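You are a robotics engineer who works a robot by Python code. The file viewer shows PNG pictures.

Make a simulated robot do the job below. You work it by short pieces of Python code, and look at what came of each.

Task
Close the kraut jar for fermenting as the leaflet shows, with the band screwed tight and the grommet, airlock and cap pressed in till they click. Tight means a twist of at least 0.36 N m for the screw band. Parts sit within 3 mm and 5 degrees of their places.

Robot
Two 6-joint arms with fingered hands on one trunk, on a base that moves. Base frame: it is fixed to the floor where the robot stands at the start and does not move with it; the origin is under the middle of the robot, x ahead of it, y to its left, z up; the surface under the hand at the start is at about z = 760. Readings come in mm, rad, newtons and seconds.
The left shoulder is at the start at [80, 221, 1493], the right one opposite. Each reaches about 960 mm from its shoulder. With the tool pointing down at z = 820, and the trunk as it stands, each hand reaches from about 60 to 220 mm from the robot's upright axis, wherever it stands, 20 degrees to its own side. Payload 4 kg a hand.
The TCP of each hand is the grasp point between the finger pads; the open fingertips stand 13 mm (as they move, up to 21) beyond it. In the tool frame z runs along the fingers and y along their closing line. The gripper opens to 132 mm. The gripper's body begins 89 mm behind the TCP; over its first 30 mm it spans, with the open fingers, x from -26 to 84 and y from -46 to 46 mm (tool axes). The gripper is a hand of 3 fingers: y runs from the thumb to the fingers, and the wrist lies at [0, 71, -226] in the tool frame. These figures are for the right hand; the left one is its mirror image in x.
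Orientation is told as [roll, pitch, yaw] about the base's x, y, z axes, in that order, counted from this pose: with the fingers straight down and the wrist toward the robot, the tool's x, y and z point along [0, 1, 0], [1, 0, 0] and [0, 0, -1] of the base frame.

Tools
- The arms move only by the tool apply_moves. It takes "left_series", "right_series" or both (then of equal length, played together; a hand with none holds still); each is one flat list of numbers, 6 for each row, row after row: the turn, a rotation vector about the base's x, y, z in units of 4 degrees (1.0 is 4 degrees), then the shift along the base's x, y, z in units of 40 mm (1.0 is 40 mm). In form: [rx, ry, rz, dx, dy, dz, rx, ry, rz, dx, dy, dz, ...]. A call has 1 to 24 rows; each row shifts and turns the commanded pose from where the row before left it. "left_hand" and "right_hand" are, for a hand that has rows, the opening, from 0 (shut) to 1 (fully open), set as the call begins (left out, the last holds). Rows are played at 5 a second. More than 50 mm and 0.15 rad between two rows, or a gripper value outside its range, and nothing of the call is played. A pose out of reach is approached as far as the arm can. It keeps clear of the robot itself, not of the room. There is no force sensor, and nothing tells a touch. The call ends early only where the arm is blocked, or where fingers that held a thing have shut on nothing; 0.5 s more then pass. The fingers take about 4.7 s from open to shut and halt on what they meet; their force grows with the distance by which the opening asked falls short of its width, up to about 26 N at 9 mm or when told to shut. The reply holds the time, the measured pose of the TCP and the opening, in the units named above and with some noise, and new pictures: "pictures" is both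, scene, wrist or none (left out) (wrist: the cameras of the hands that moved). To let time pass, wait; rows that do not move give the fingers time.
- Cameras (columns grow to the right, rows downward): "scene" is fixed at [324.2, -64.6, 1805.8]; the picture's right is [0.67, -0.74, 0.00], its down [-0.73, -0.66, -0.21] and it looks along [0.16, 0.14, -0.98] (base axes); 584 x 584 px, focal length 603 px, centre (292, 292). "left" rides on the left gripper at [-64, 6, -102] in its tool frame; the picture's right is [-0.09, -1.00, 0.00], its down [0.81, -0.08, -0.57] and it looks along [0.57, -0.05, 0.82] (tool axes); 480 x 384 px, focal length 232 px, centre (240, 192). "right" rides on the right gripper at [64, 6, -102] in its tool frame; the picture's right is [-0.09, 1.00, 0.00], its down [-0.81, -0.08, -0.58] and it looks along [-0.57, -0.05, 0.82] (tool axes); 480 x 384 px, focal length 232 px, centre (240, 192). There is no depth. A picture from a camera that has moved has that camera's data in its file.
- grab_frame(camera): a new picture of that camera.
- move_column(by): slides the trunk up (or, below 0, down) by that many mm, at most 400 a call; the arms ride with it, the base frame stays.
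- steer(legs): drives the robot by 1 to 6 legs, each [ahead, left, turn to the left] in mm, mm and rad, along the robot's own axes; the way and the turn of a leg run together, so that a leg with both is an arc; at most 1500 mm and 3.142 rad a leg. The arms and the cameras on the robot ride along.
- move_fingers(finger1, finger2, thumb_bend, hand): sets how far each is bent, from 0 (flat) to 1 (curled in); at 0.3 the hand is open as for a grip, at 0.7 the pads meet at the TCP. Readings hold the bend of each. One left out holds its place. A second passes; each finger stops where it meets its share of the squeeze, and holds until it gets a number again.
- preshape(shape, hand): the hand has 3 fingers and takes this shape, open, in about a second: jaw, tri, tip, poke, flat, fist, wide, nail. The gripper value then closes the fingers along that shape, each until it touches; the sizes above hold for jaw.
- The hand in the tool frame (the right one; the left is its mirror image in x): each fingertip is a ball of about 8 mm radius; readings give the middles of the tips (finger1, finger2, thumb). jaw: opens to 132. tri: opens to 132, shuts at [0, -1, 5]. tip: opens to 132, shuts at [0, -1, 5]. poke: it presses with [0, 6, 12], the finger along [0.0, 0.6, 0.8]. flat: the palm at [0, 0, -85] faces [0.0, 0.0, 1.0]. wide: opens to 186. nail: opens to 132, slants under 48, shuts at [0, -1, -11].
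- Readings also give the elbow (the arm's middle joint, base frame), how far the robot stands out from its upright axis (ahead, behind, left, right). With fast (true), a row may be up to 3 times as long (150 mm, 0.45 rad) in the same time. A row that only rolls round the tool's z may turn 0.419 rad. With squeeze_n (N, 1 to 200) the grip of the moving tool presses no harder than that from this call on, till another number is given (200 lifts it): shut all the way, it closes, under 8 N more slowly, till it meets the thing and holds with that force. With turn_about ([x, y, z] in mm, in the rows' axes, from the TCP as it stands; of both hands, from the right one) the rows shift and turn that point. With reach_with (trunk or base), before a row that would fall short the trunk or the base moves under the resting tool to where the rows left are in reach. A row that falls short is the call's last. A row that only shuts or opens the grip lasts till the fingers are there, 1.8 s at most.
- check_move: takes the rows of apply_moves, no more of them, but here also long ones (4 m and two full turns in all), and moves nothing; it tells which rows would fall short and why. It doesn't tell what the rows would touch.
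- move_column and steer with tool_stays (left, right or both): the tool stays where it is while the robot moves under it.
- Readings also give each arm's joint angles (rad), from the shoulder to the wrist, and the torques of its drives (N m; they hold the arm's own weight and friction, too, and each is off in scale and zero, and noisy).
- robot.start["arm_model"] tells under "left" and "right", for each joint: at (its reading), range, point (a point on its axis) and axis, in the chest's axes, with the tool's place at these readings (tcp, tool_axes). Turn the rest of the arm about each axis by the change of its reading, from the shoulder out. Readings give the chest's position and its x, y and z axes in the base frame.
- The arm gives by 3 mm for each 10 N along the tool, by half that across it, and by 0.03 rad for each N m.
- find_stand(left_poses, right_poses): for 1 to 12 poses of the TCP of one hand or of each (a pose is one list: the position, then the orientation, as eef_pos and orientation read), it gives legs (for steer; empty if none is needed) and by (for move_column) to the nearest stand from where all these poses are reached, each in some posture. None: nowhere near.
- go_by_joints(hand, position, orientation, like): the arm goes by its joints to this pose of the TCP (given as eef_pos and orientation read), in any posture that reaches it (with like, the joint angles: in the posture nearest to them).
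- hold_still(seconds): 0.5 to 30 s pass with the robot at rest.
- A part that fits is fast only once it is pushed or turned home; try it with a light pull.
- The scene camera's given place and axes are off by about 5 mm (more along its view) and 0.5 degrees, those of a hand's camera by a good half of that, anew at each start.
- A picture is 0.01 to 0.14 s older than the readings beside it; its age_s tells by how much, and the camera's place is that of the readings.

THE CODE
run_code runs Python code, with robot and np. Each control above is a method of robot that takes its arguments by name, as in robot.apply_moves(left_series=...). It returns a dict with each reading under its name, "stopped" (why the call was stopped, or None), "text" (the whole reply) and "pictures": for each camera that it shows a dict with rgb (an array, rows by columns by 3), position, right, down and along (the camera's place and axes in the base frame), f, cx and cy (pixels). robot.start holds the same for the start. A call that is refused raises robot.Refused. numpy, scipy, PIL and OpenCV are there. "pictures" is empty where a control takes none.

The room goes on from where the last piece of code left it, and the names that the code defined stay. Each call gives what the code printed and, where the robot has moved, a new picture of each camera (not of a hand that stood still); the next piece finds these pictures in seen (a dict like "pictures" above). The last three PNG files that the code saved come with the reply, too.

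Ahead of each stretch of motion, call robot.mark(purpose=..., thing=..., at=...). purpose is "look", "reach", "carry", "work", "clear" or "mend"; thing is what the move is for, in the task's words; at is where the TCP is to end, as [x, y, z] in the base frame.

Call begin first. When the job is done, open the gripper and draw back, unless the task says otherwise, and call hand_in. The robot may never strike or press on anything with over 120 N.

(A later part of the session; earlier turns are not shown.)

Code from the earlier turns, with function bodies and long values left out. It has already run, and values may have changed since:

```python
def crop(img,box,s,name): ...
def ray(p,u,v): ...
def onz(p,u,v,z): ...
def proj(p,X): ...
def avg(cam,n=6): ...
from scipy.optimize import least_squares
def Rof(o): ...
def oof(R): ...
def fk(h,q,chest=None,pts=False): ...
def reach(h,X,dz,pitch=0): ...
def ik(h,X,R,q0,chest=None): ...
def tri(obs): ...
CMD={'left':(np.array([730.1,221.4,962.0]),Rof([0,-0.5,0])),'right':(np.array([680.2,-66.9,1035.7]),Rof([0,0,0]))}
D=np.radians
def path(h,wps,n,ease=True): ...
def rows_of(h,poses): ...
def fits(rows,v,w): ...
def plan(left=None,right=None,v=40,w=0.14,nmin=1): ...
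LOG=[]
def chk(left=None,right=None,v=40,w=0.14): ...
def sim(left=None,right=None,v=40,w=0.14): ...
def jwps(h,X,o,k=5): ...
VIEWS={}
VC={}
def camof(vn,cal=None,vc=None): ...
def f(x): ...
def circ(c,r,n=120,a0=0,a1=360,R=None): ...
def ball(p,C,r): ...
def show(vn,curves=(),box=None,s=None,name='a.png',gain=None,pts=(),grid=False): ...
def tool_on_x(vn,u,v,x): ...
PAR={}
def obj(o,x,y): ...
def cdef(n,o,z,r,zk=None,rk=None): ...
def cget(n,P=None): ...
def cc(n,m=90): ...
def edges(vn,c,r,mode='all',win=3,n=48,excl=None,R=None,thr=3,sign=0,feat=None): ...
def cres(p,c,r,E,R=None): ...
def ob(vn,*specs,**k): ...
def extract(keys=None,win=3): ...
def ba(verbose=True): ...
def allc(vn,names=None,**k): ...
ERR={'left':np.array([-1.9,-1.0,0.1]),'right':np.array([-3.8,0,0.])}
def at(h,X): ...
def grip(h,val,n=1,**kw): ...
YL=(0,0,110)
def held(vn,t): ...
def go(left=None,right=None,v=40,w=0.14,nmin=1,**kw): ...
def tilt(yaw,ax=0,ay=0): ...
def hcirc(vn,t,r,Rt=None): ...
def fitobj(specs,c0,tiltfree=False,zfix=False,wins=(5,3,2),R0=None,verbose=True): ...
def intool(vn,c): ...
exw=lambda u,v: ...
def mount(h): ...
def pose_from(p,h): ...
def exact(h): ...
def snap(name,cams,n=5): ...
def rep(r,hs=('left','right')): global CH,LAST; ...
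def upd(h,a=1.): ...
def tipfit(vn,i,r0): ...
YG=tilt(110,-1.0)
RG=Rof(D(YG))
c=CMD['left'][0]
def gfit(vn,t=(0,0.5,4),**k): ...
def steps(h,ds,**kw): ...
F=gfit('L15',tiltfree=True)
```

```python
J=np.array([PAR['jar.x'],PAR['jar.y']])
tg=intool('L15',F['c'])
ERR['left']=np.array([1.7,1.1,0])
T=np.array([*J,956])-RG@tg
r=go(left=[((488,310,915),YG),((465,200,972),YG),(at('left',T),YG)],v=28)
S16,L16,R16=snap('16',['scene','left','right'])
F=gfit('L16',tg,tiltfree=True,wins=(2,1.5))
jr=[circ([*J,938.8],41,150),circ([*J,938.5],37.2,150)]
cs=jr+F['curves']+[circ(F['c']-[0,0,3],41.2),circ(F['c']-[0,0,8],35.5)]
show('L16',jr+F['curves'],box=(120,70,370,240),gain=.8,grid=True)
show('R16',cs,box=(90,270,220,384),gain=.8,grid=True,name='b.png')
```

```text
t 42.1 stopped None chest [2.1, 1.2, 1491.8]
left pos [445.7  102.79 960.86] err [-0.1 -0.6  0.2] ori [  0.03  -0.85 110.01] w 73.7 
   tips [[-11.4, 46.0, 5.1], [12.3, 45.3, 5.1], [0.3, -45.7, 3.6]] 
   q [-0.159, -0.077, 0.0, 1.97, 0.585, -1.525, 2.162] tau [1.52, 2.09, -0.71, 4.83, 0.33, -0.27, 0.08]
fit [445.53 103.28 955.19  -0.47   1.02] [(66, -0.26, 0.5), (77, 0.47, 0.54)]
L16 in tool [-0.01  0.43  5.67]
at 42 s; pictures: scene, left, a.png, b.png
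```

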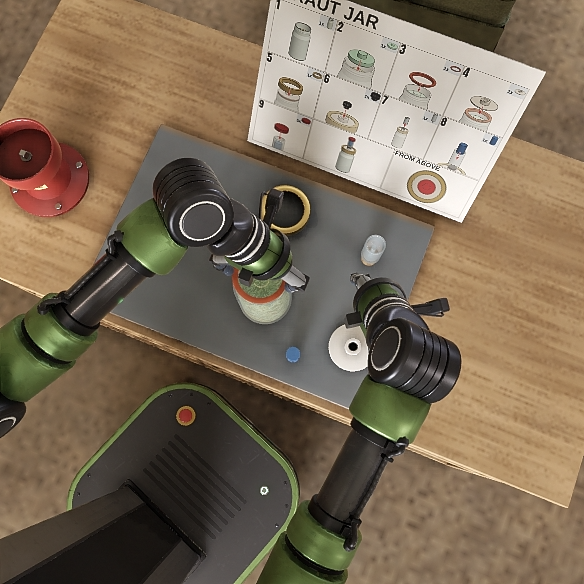

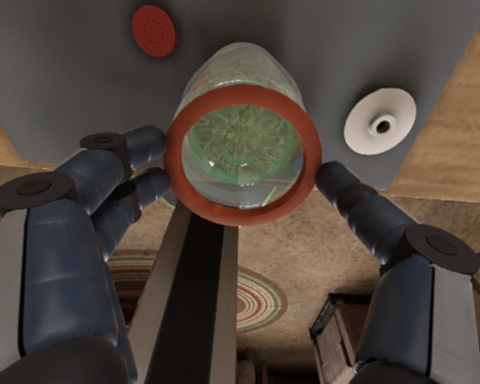

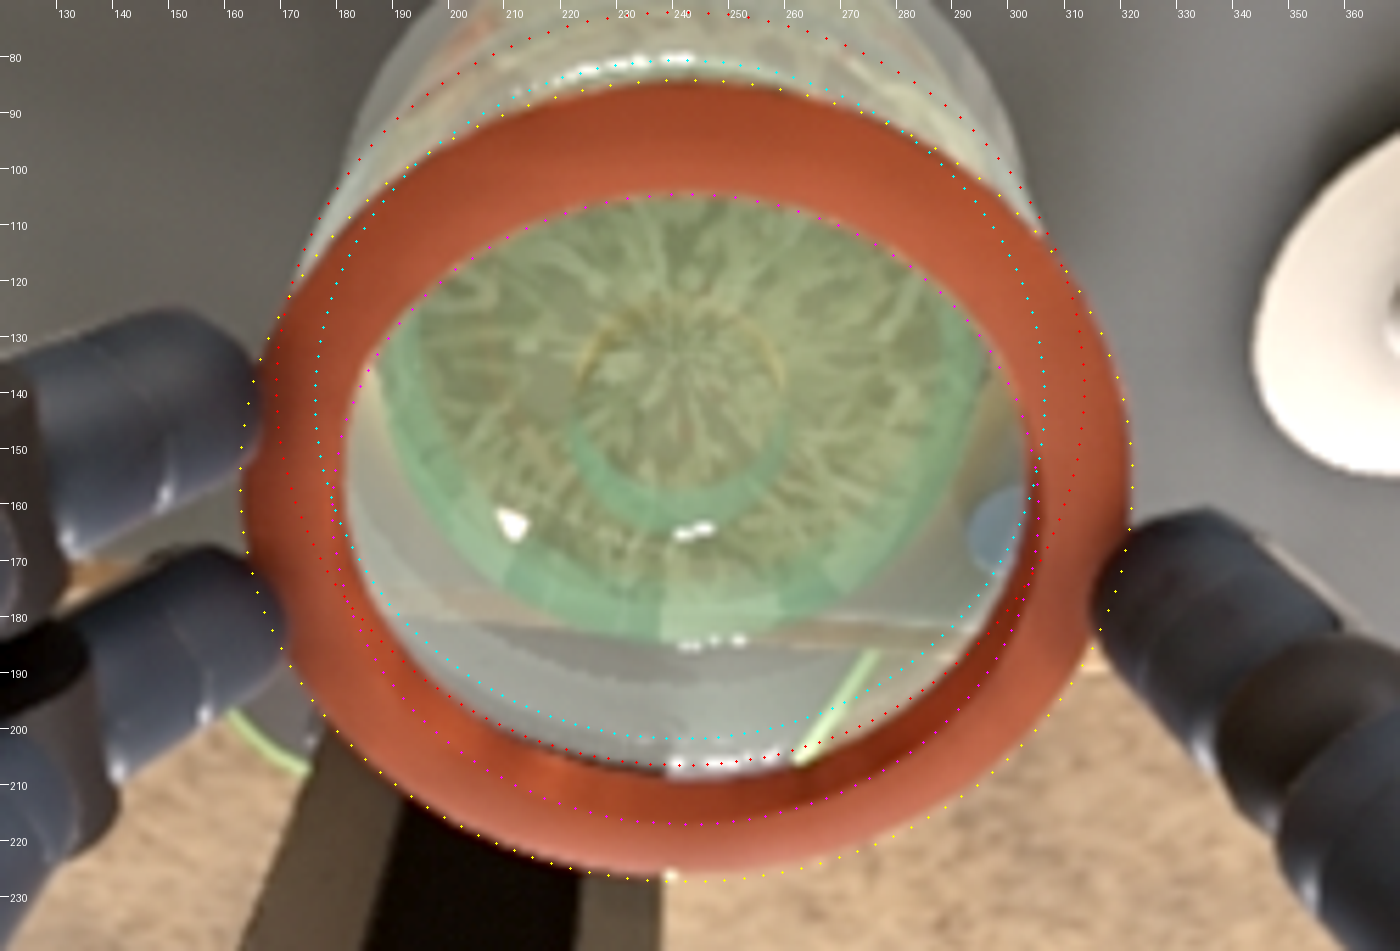

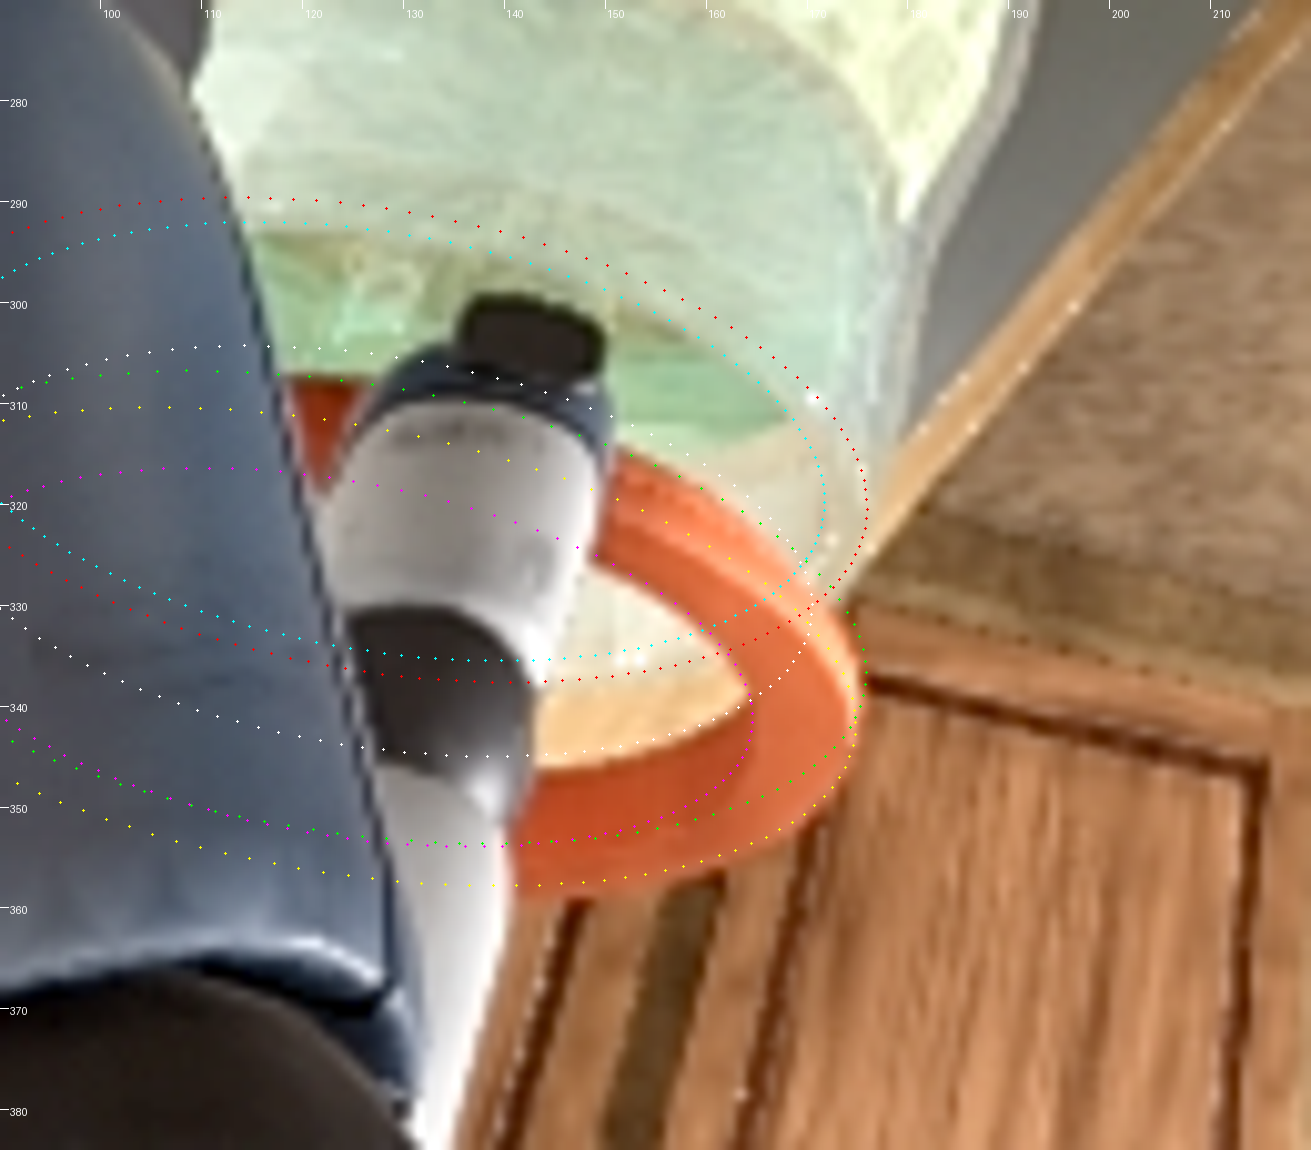

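```python
for vn,p in VIEWS.items():
    if p['cam']=='right' and 'cmd' in p: print(vn,p['X']-p['cmd'][0],np.degrees(oof(p['R'])))
for r in LOG: print(r['time_s'],r['chest position'],r['robot x, y, heading'],np.array(r['chest axes'][2])[:2]*1000,r['right_eef_pos'])
```

```text
R1 [-3.85 -0.54  0.54] [  -0.14   -0.15 -124.94]
R5 [-4.9  -1.13  1.02] [  -0.21   -0.16 -124.9 ]
R8 [-4.88 -1.21  1.11] [  -0.2    -0.15 -124.9 ]
R9 [-5.05 -1.12  1.19] [  -0.19   -0.14 -124.89]
R10 [-4.89 -1.21  1.12] [  -0.21   -0.15 -124.9 ]
R16 [-5.18 -1.34  1.25] [  -0.24   -0.23 -124.96]
4.8 [2.8, 0.1, 1492.9] [-0.3, -1.6, -0.0] [2.1 0.5] [496.2, -62.0, 939.9]
7.5 [2.2, 0.0, 1492.3] [-0.3, -1.6, -0.0] [1.1 0.2] [495.4, -62.9, 941.0]
9.4 [2.2, 0.1, 1492.4] [-0.3, -1.6, -0.0] [1.1 0.2] [495.4, -62.8, 941.0]
11.9 [2.4, 0.2, 1492.3] [-0.3, -1.6, -0.0] [1.3 0.3] [495.5, -62.8, 941.1]
13.0 [2.4, 0.1, 1492.3] [-0.3, -1.6, -0.0] [1.2 0.2] [495.5, -62.8, 940.9]
15.2 [1.8, -0.4, 1492.4] [-0.3, -1.6, -0.0] [ 0.8 -0.1] [495.3, -63.1, 940.9]
18.2 [2.1, -0.2, 1492.3] [-0.3, -1.6, -0.0] [1.1 0. ] [495.6, -63.0, 940.9]
19.4 [2.6, 0.3, 1492.3] [-0.3, -1.6, -0.0] [1.4 0.4] [495.5, -62.7, 941.1]
24.3 [2.1, 0.9, 1492.4] [-0.3, -1.6, -0.0] [1.8 0.1] [495.5, -62.9, 941.0]
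26.0 [1.7, 1.0, 1492.5] [-0.3, -1.6, -0.0] [1.6 0.2] [495.3, -62.8, 941.2]
26.5 [1.9, 0.5, 1492.6] [-0.3, -1.6, -0.0] [1. 0.] [495.0, -63.0, 941.1]
27.9 [2.7, -0.3, 1492.0] [-0.3, -1.6, -0.0] [ 1.2 -0.3] [495.2, -63.4, 941.1]
29.0 [2.6, 0.2, 1492.4] [-0.3, -1.6, -0.0] [1.7 0.1] [495.4, -62.9, 941.1]
32.5 [2.7, 1.7, 1492.4] [-0.3, -1.6, -0.0] [2.1 0.8] [494.9, -64.0, 942.0]
34.0 [2.4, 1.5, 1492.4] [-0.3, -1.6, -0.0] [1.8 0.6] [494.7, -64.2, 942.2]
34.8 [2.8, 0.3, 1492.3] [-0.3, -1.6, -0.0] [1.7 0.4] [494.8, -64.4, 942.0]
36.5 [1.5, 1.0, 1491.9] [-0.3, -1.6, -0.0] [2.1 0.7] [494.8, -64.0, 942.0]
38.0 [1.5, 0.9, 1491.9] [-0.3, -1.6, -0.0] [2.  0.7] [494.9, -64.1, 942.0]
42.1 [2.1, 1.2, 1491.8] [-0.3, -1.6, -0.0] [1.8 0.1] [495.4, -62.7, 940.7]
at 42 s; pictures: none, as the robot has not moved
```

```python
def locate(vn,names,wins=(4,2.5,1.5),rot=False,ex={}):
    """shift the view so that known still circles fit; returns the shift in the base frame"""
    p=VIEWS[vn]; M=np.array([p['right'],p['down'],p['along']]).T; VC[vn]=np.zeros(6)
    for w_ in wins:
        E={n:edges(vn,*cget(n.split(':')[0]),mode=(n.split(':')+['all'])[1],win=w_,n=72,excl=ex.get(n.split(':')[0])) for n in names}
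        def f(x):
            q=camof(vn,None,{vn:x}); return np.r_[np.concatenate([cres(q,*cget(n.split(':')[0]),e) for n,e in E.items() if len(e)])/1.,x[:3]/1.5,x[3:]/(1.5 if rot else .3)]
        VC[vn]=least_squares(f,VC[vn],loss='soft_l1').x
    return M@VC[vn][:3]
for vn,ns in dict(L8=['capT','lidT'],L9=['capT','lidT'],L10=['capT','lidT'],L16=['capT','lidT'],L11=['gaskT','gaskI'],L12=['gaskT','gaskI']).items():
    old=VC.get(vn); d=locate(vn,ns); p=VIEWS[vn]
    print(vn,'cam-cmd',p['X']-p['cmd'][0],'img-cmd',p['X']+d-p['cmd'][0],'shift',d)
```

```text
L8 cam-cmd [ 1.71  1.11 -0.19] img-cmd [2.25 0.77 0.03] shift [ 0.54 -0.33  0.22]
L9 cam-cmd [0.72 1.37 1.75] img-cmd [1.19 1.29 1.69] shift [ 0.47 -0.08 -0.06]
L10 cam-cmd [2.83 1.62 0.61] img-cmd [1.48 0.83 0.72] shift [-1.35 -0.79  0.11]
L16 cam-cmd [-0.1 -0.6  0.2] img-cmd [ 0.41 -0.48  0.47] shift [0.52 0.12 0.27]
L11 cam-cmd [-0.49  3.15 -0.28] img-cmd [-0.54  2.74 -0.19] shift [-0.05 -0.41  0.09]
L12 cam-cmd [-0.59  1.76  1.71] img-cmd [0.07 0.79 1.69] shift [ 0.66 -0.97 -0.02]
at 42 s; pictures: none, as the robot has not moved
```

```python
def fix(vn,ns,**k):
    d=locate(vn,ns,**k); p=VIEWS[vn]; p['X']=pose_from(p,p['cam'])[0]+d; print(vn,'true pos',p['X'],'true err',p['X']-p['cmd'][0],'shift',d); return p['X']
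r=steps('left',[(.8,.8,-4),(.3,.3,-3.5)])
L17,R17=snap('17',['left','right'])
fix('L17',['capT','lidT']); g=held('L17',tg); print(g,J-g[:2])
cs=jr+[circ(g,41.2),circ(g-[0,0,4],41.2),circ(g-[0,0,8],35.5)]
show('L17',cs[:3],box=(120,60,370,240),gain=.8,grid=True)
show('R17',cs,box=(90,270,220,384),gain=.8,grid=True,name='b.png')
```

```text
t 42.9 stopped None chest [2.1, 1.3, 1491.8]
left pos [449.24 104.59 953.14] err [ 2.33  0.1  -0.02] ori [  0.02  -0.86 110.03] w 73.7 
   tips [[-11.4, 46.0, 5.1], [12.3, 45.3, 5.1], [0.3, -45.7, 3.6]] 
   q [-0.152, -0.077, 0.0, 1.948, 0.588, -1.51, 2.147] tau [1.17, 2.99, -1.26, 4.81, 0.4, -0.05, 0.05]
L17 true pos [447.65 104.76 953.43] true err [0.74 0.26 0.27] shift [-1.59  0.16  0.29]
[447.8  105.27 948.77] [-0.14 -0.25]
at 43 s; pictures: scene, left, a.png, b.png
```

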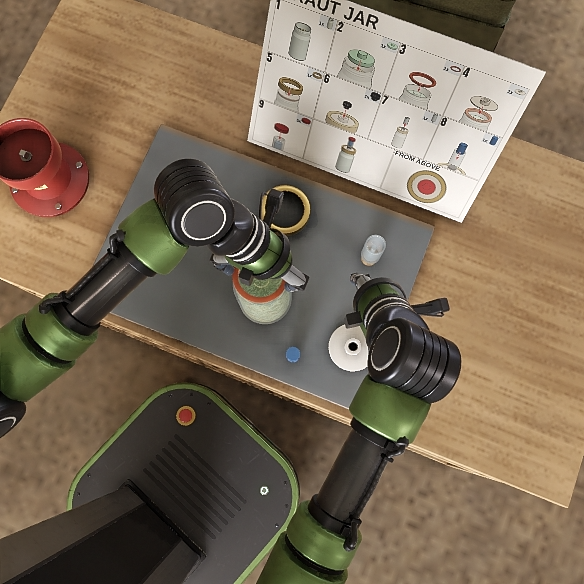

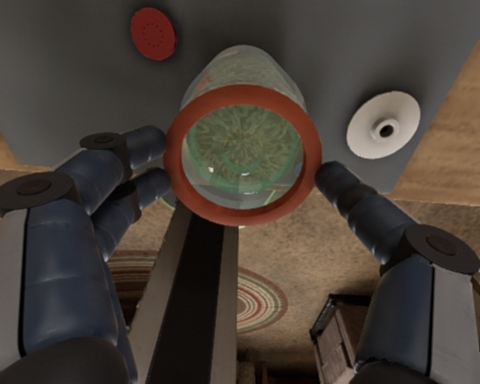

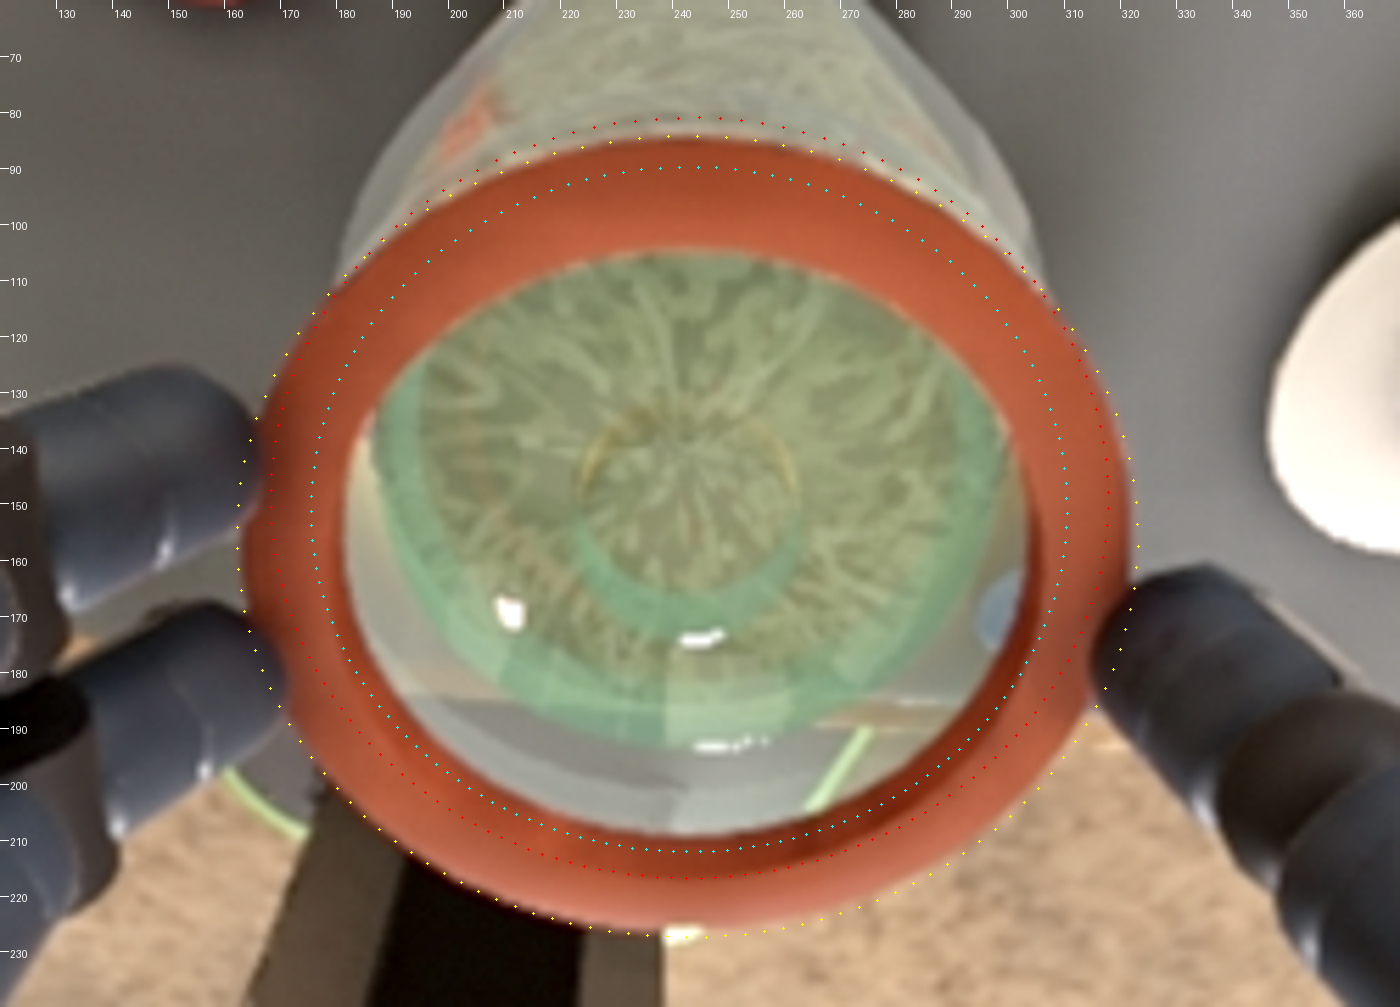

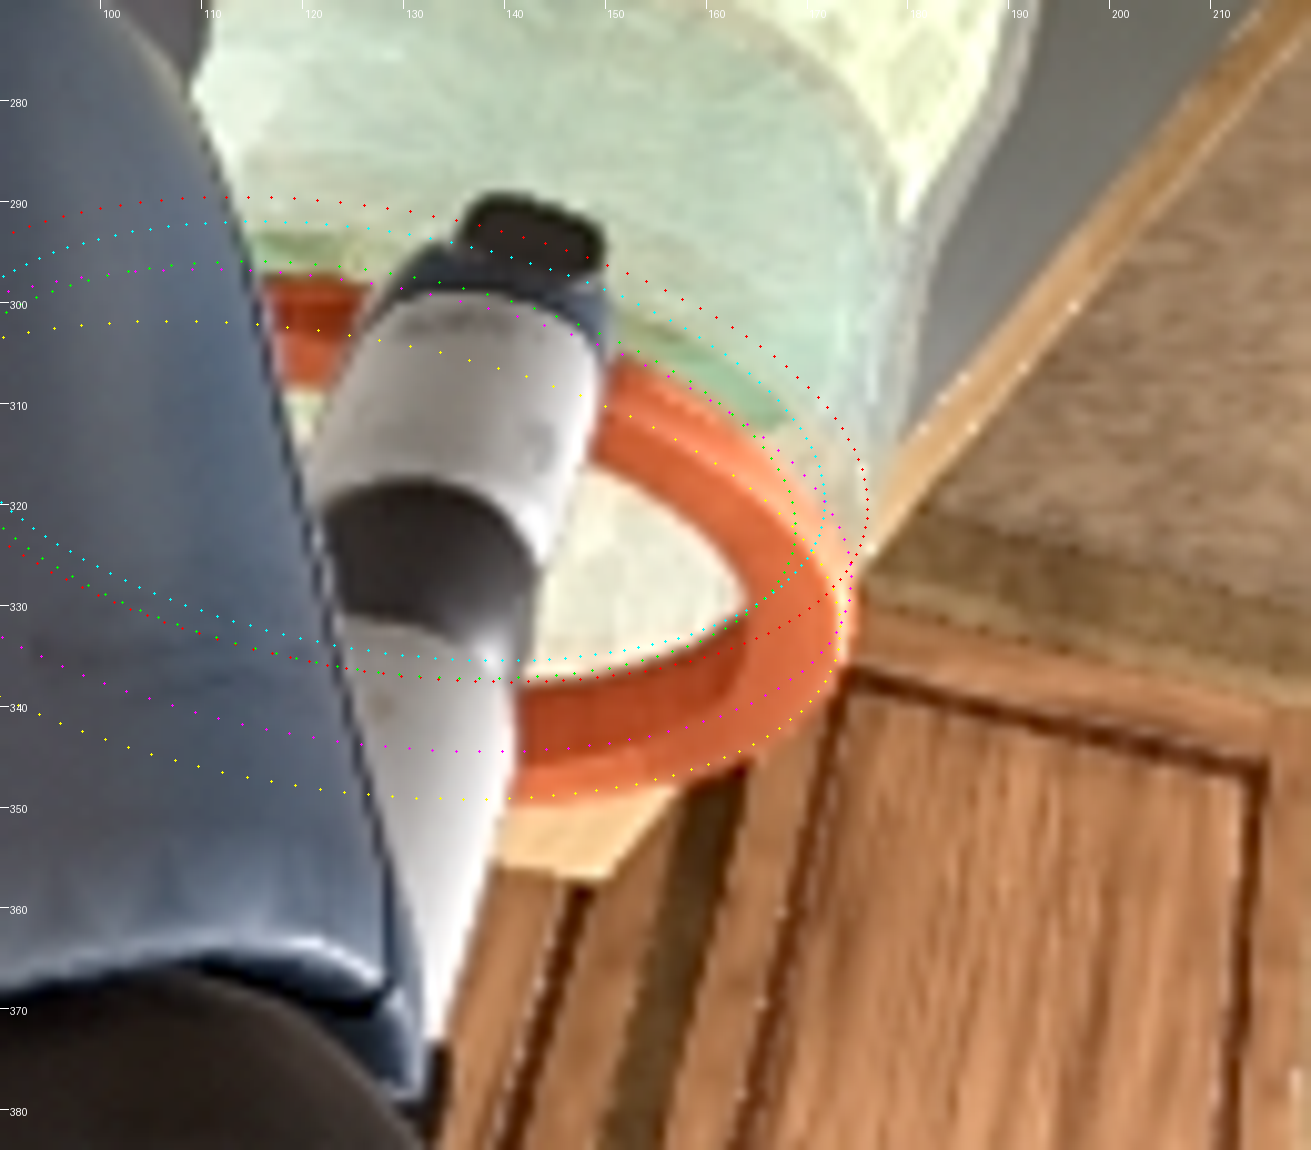

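```python
r=steps('left',[(-.1,-.2,-3),(0,0,-2.8)])
robot.mark(purpose='clear',thing='gasket',at=[448,105,975])
r=grip('left',0.74)
L18,R18=snap('18',['left','right'])
fix('L18',['capT'])
F=gfit('L18',tg,tiltfree=True,wins=(3,2,1.5))
show('L18',jr+F['curves'],box=(120,60,370,240),gain=.8,grid=True)
show('R18',jr+F['curves'],box=(90,270,220,384),gain=.8,grid=True,name='b.png')
```

```text
t 43.6 stopped None chest [2.1, 1.3, 1491.8]
left pos [448.42 105.56 946.04] err [ 1.61  1.27 -1.31] ori [ -0.07  -0.82 110.06] w 73.7 
   tips [[-11.4, 46.0, 5.1], [12.3, 45.3, 5.1], [0.3, -45.7, 3.6]] 
   q [-0.152, -0.082, 0.0, 1.934, 0.588, -1.494, 2.135] tau [1.17, 1.38, -0.07, 4.65, 0.4, -0.18, 0.08]
t 44.7 stopped None chest [2.1, 1.3, 1491.8]
left pos [448.2  105.57 946.05] err [ 1.39  1.28 -1.3 ] ori [ -0.06  -0.83 110.07] w 95.4 
   tips [[-12.0, 55.4, 5.1], [12.6, 55.9, 4.8], [-0.4, -57.7, 4.1]] 
   q [-0.152, -0.082, 0.0, 1.934, 0.588, -1.494, 2.135] tau [1.59, 1.71, -0.03, 5.96, 0.44, -0.2, 0.03]
L18 true pos [447.   105.28 946.33] true err [ 0.19  0.99 -1.03] shift [-1.2  -0.29  0.28]
fit [446.86 105.9  940.75  -0.37   0.59] [(70, -0.29, 0.42), (85, 0.37, 0.52)]
L18 in tool [-0.07  0.55  5.59]
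at 45 s; pictures: scene, left, a.png, b.png
```

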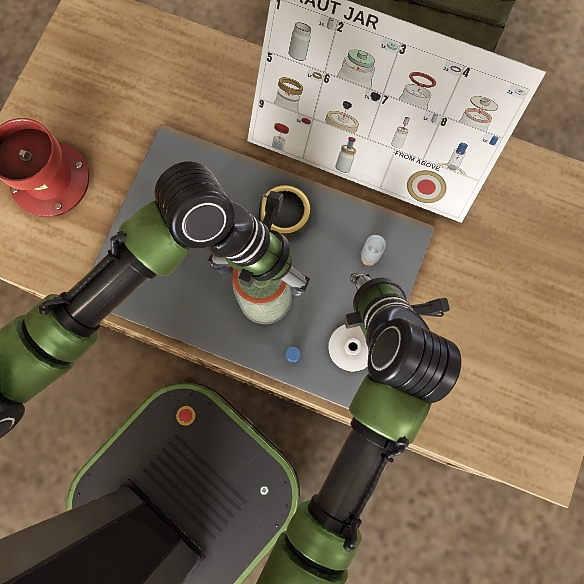

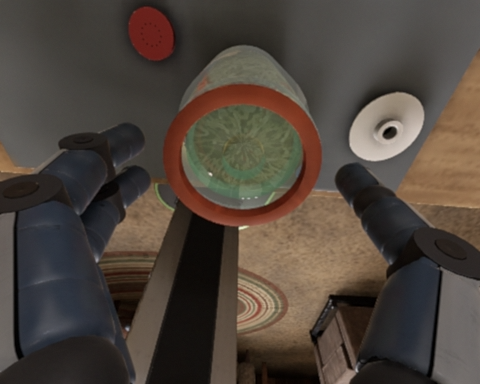

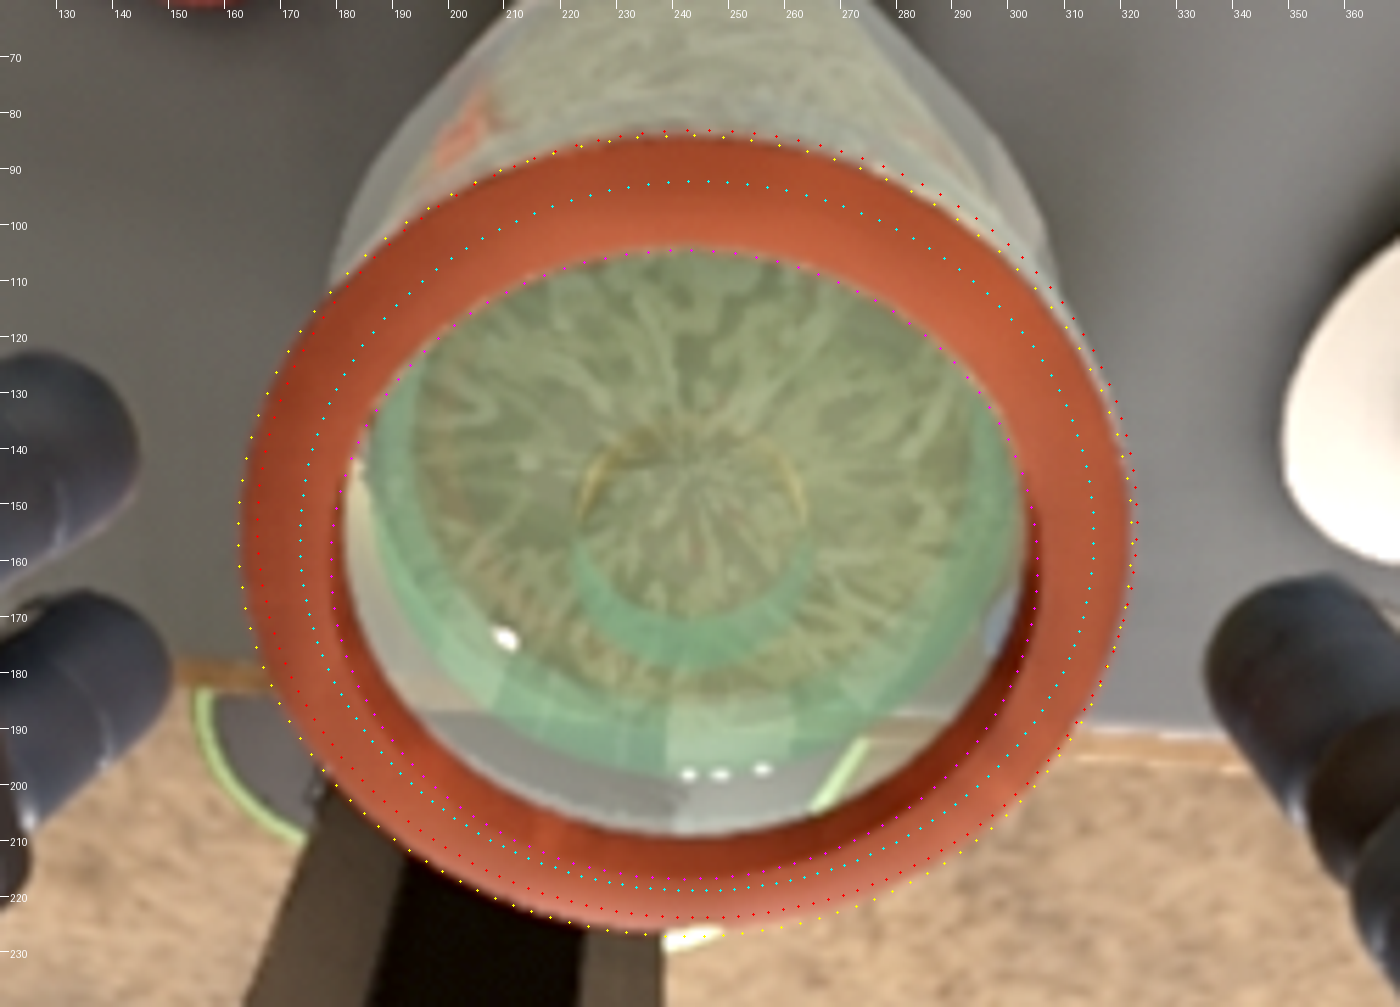

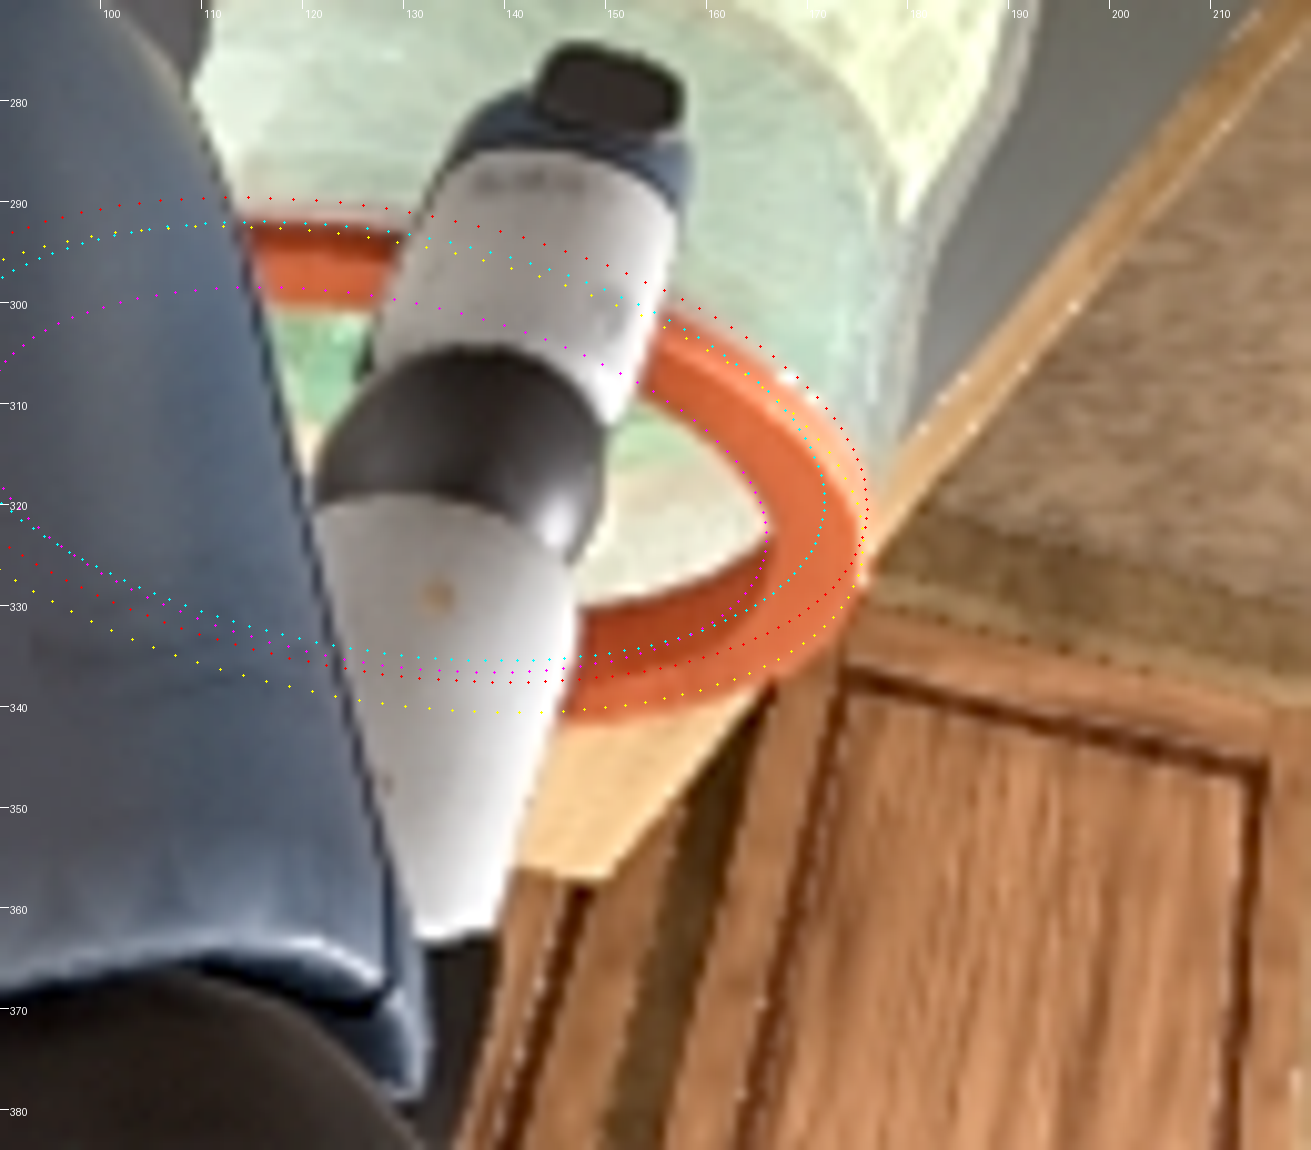

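```python
ERR['right']=np.array([-4.8,-1.0,1.0]); ERR['left']=np.array([.8,.6,0])
YR=tilt(-80,-1.5); RR=Rof(D(YR))
YB=(0,0,152)
c=CMD['left'][0]
robot.mark(purpose='reach',thing='lid (right hand), screw band (left hand)',at=[484.8,-63,791])
r=go(left=[(c+[0,0,35],YL),((510,150,995),(0,0,125)),(at('left',(592,190,965)),YB)],right=[(at('right',(484.6,-62.5,820)),YR)],v=30,left_hand=0.85,right_hand=0.33)
S19,L19,R19=snap('19',['scene','left','right'])
show('R19',[cc(n) for n in ('lidT','bossT','lidH')],box=(130,50,350,220),grid=True,gain=1.5)
show('L19',[circ([*J,941.7],41.2),circ([*J,941.7],32.8),cc('bandT')],name='b.png')
```

```text
t 47.7 stopped None chest [3.6, 0.1, 1492.9]
left pos [592.14 190.72 965.1 ] err [0.94 1.32 0.1 ] ori [  0.08   0.12 151.91] w 110.5 
   tips [[-12.0, 63.9, 5.1], [12.5, 63.6, 4.7], [-0.5, -63.7, 3.7]] 
   q [0.007, 0.188, 0.0, 1.669, 0.333, -1.236, 2.635] tau [0.63, 7.49, -0.72, 4.8, 0.09, -0.06, 0.21]
right pos [482.83 -62.47 821.13] err [-6.57 -0.97  2.13] ori [ -0.05  -1.54 -80.02] w 43.8 
   tips [[11.7, 30.7, 5.2], [-11.3, 28.2, 5.1], [-0.6, -31.3, 4.4]] 
   q [-0.222, 0.134, 0.0, 1.321, 0.677, -1.45, 1.534] tau [3.03, 11.83, -0.29, 7.51, 0.59, -0.02, 0.07]
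at 48 s; pictures: scene, right, left, a.png, b.png
```

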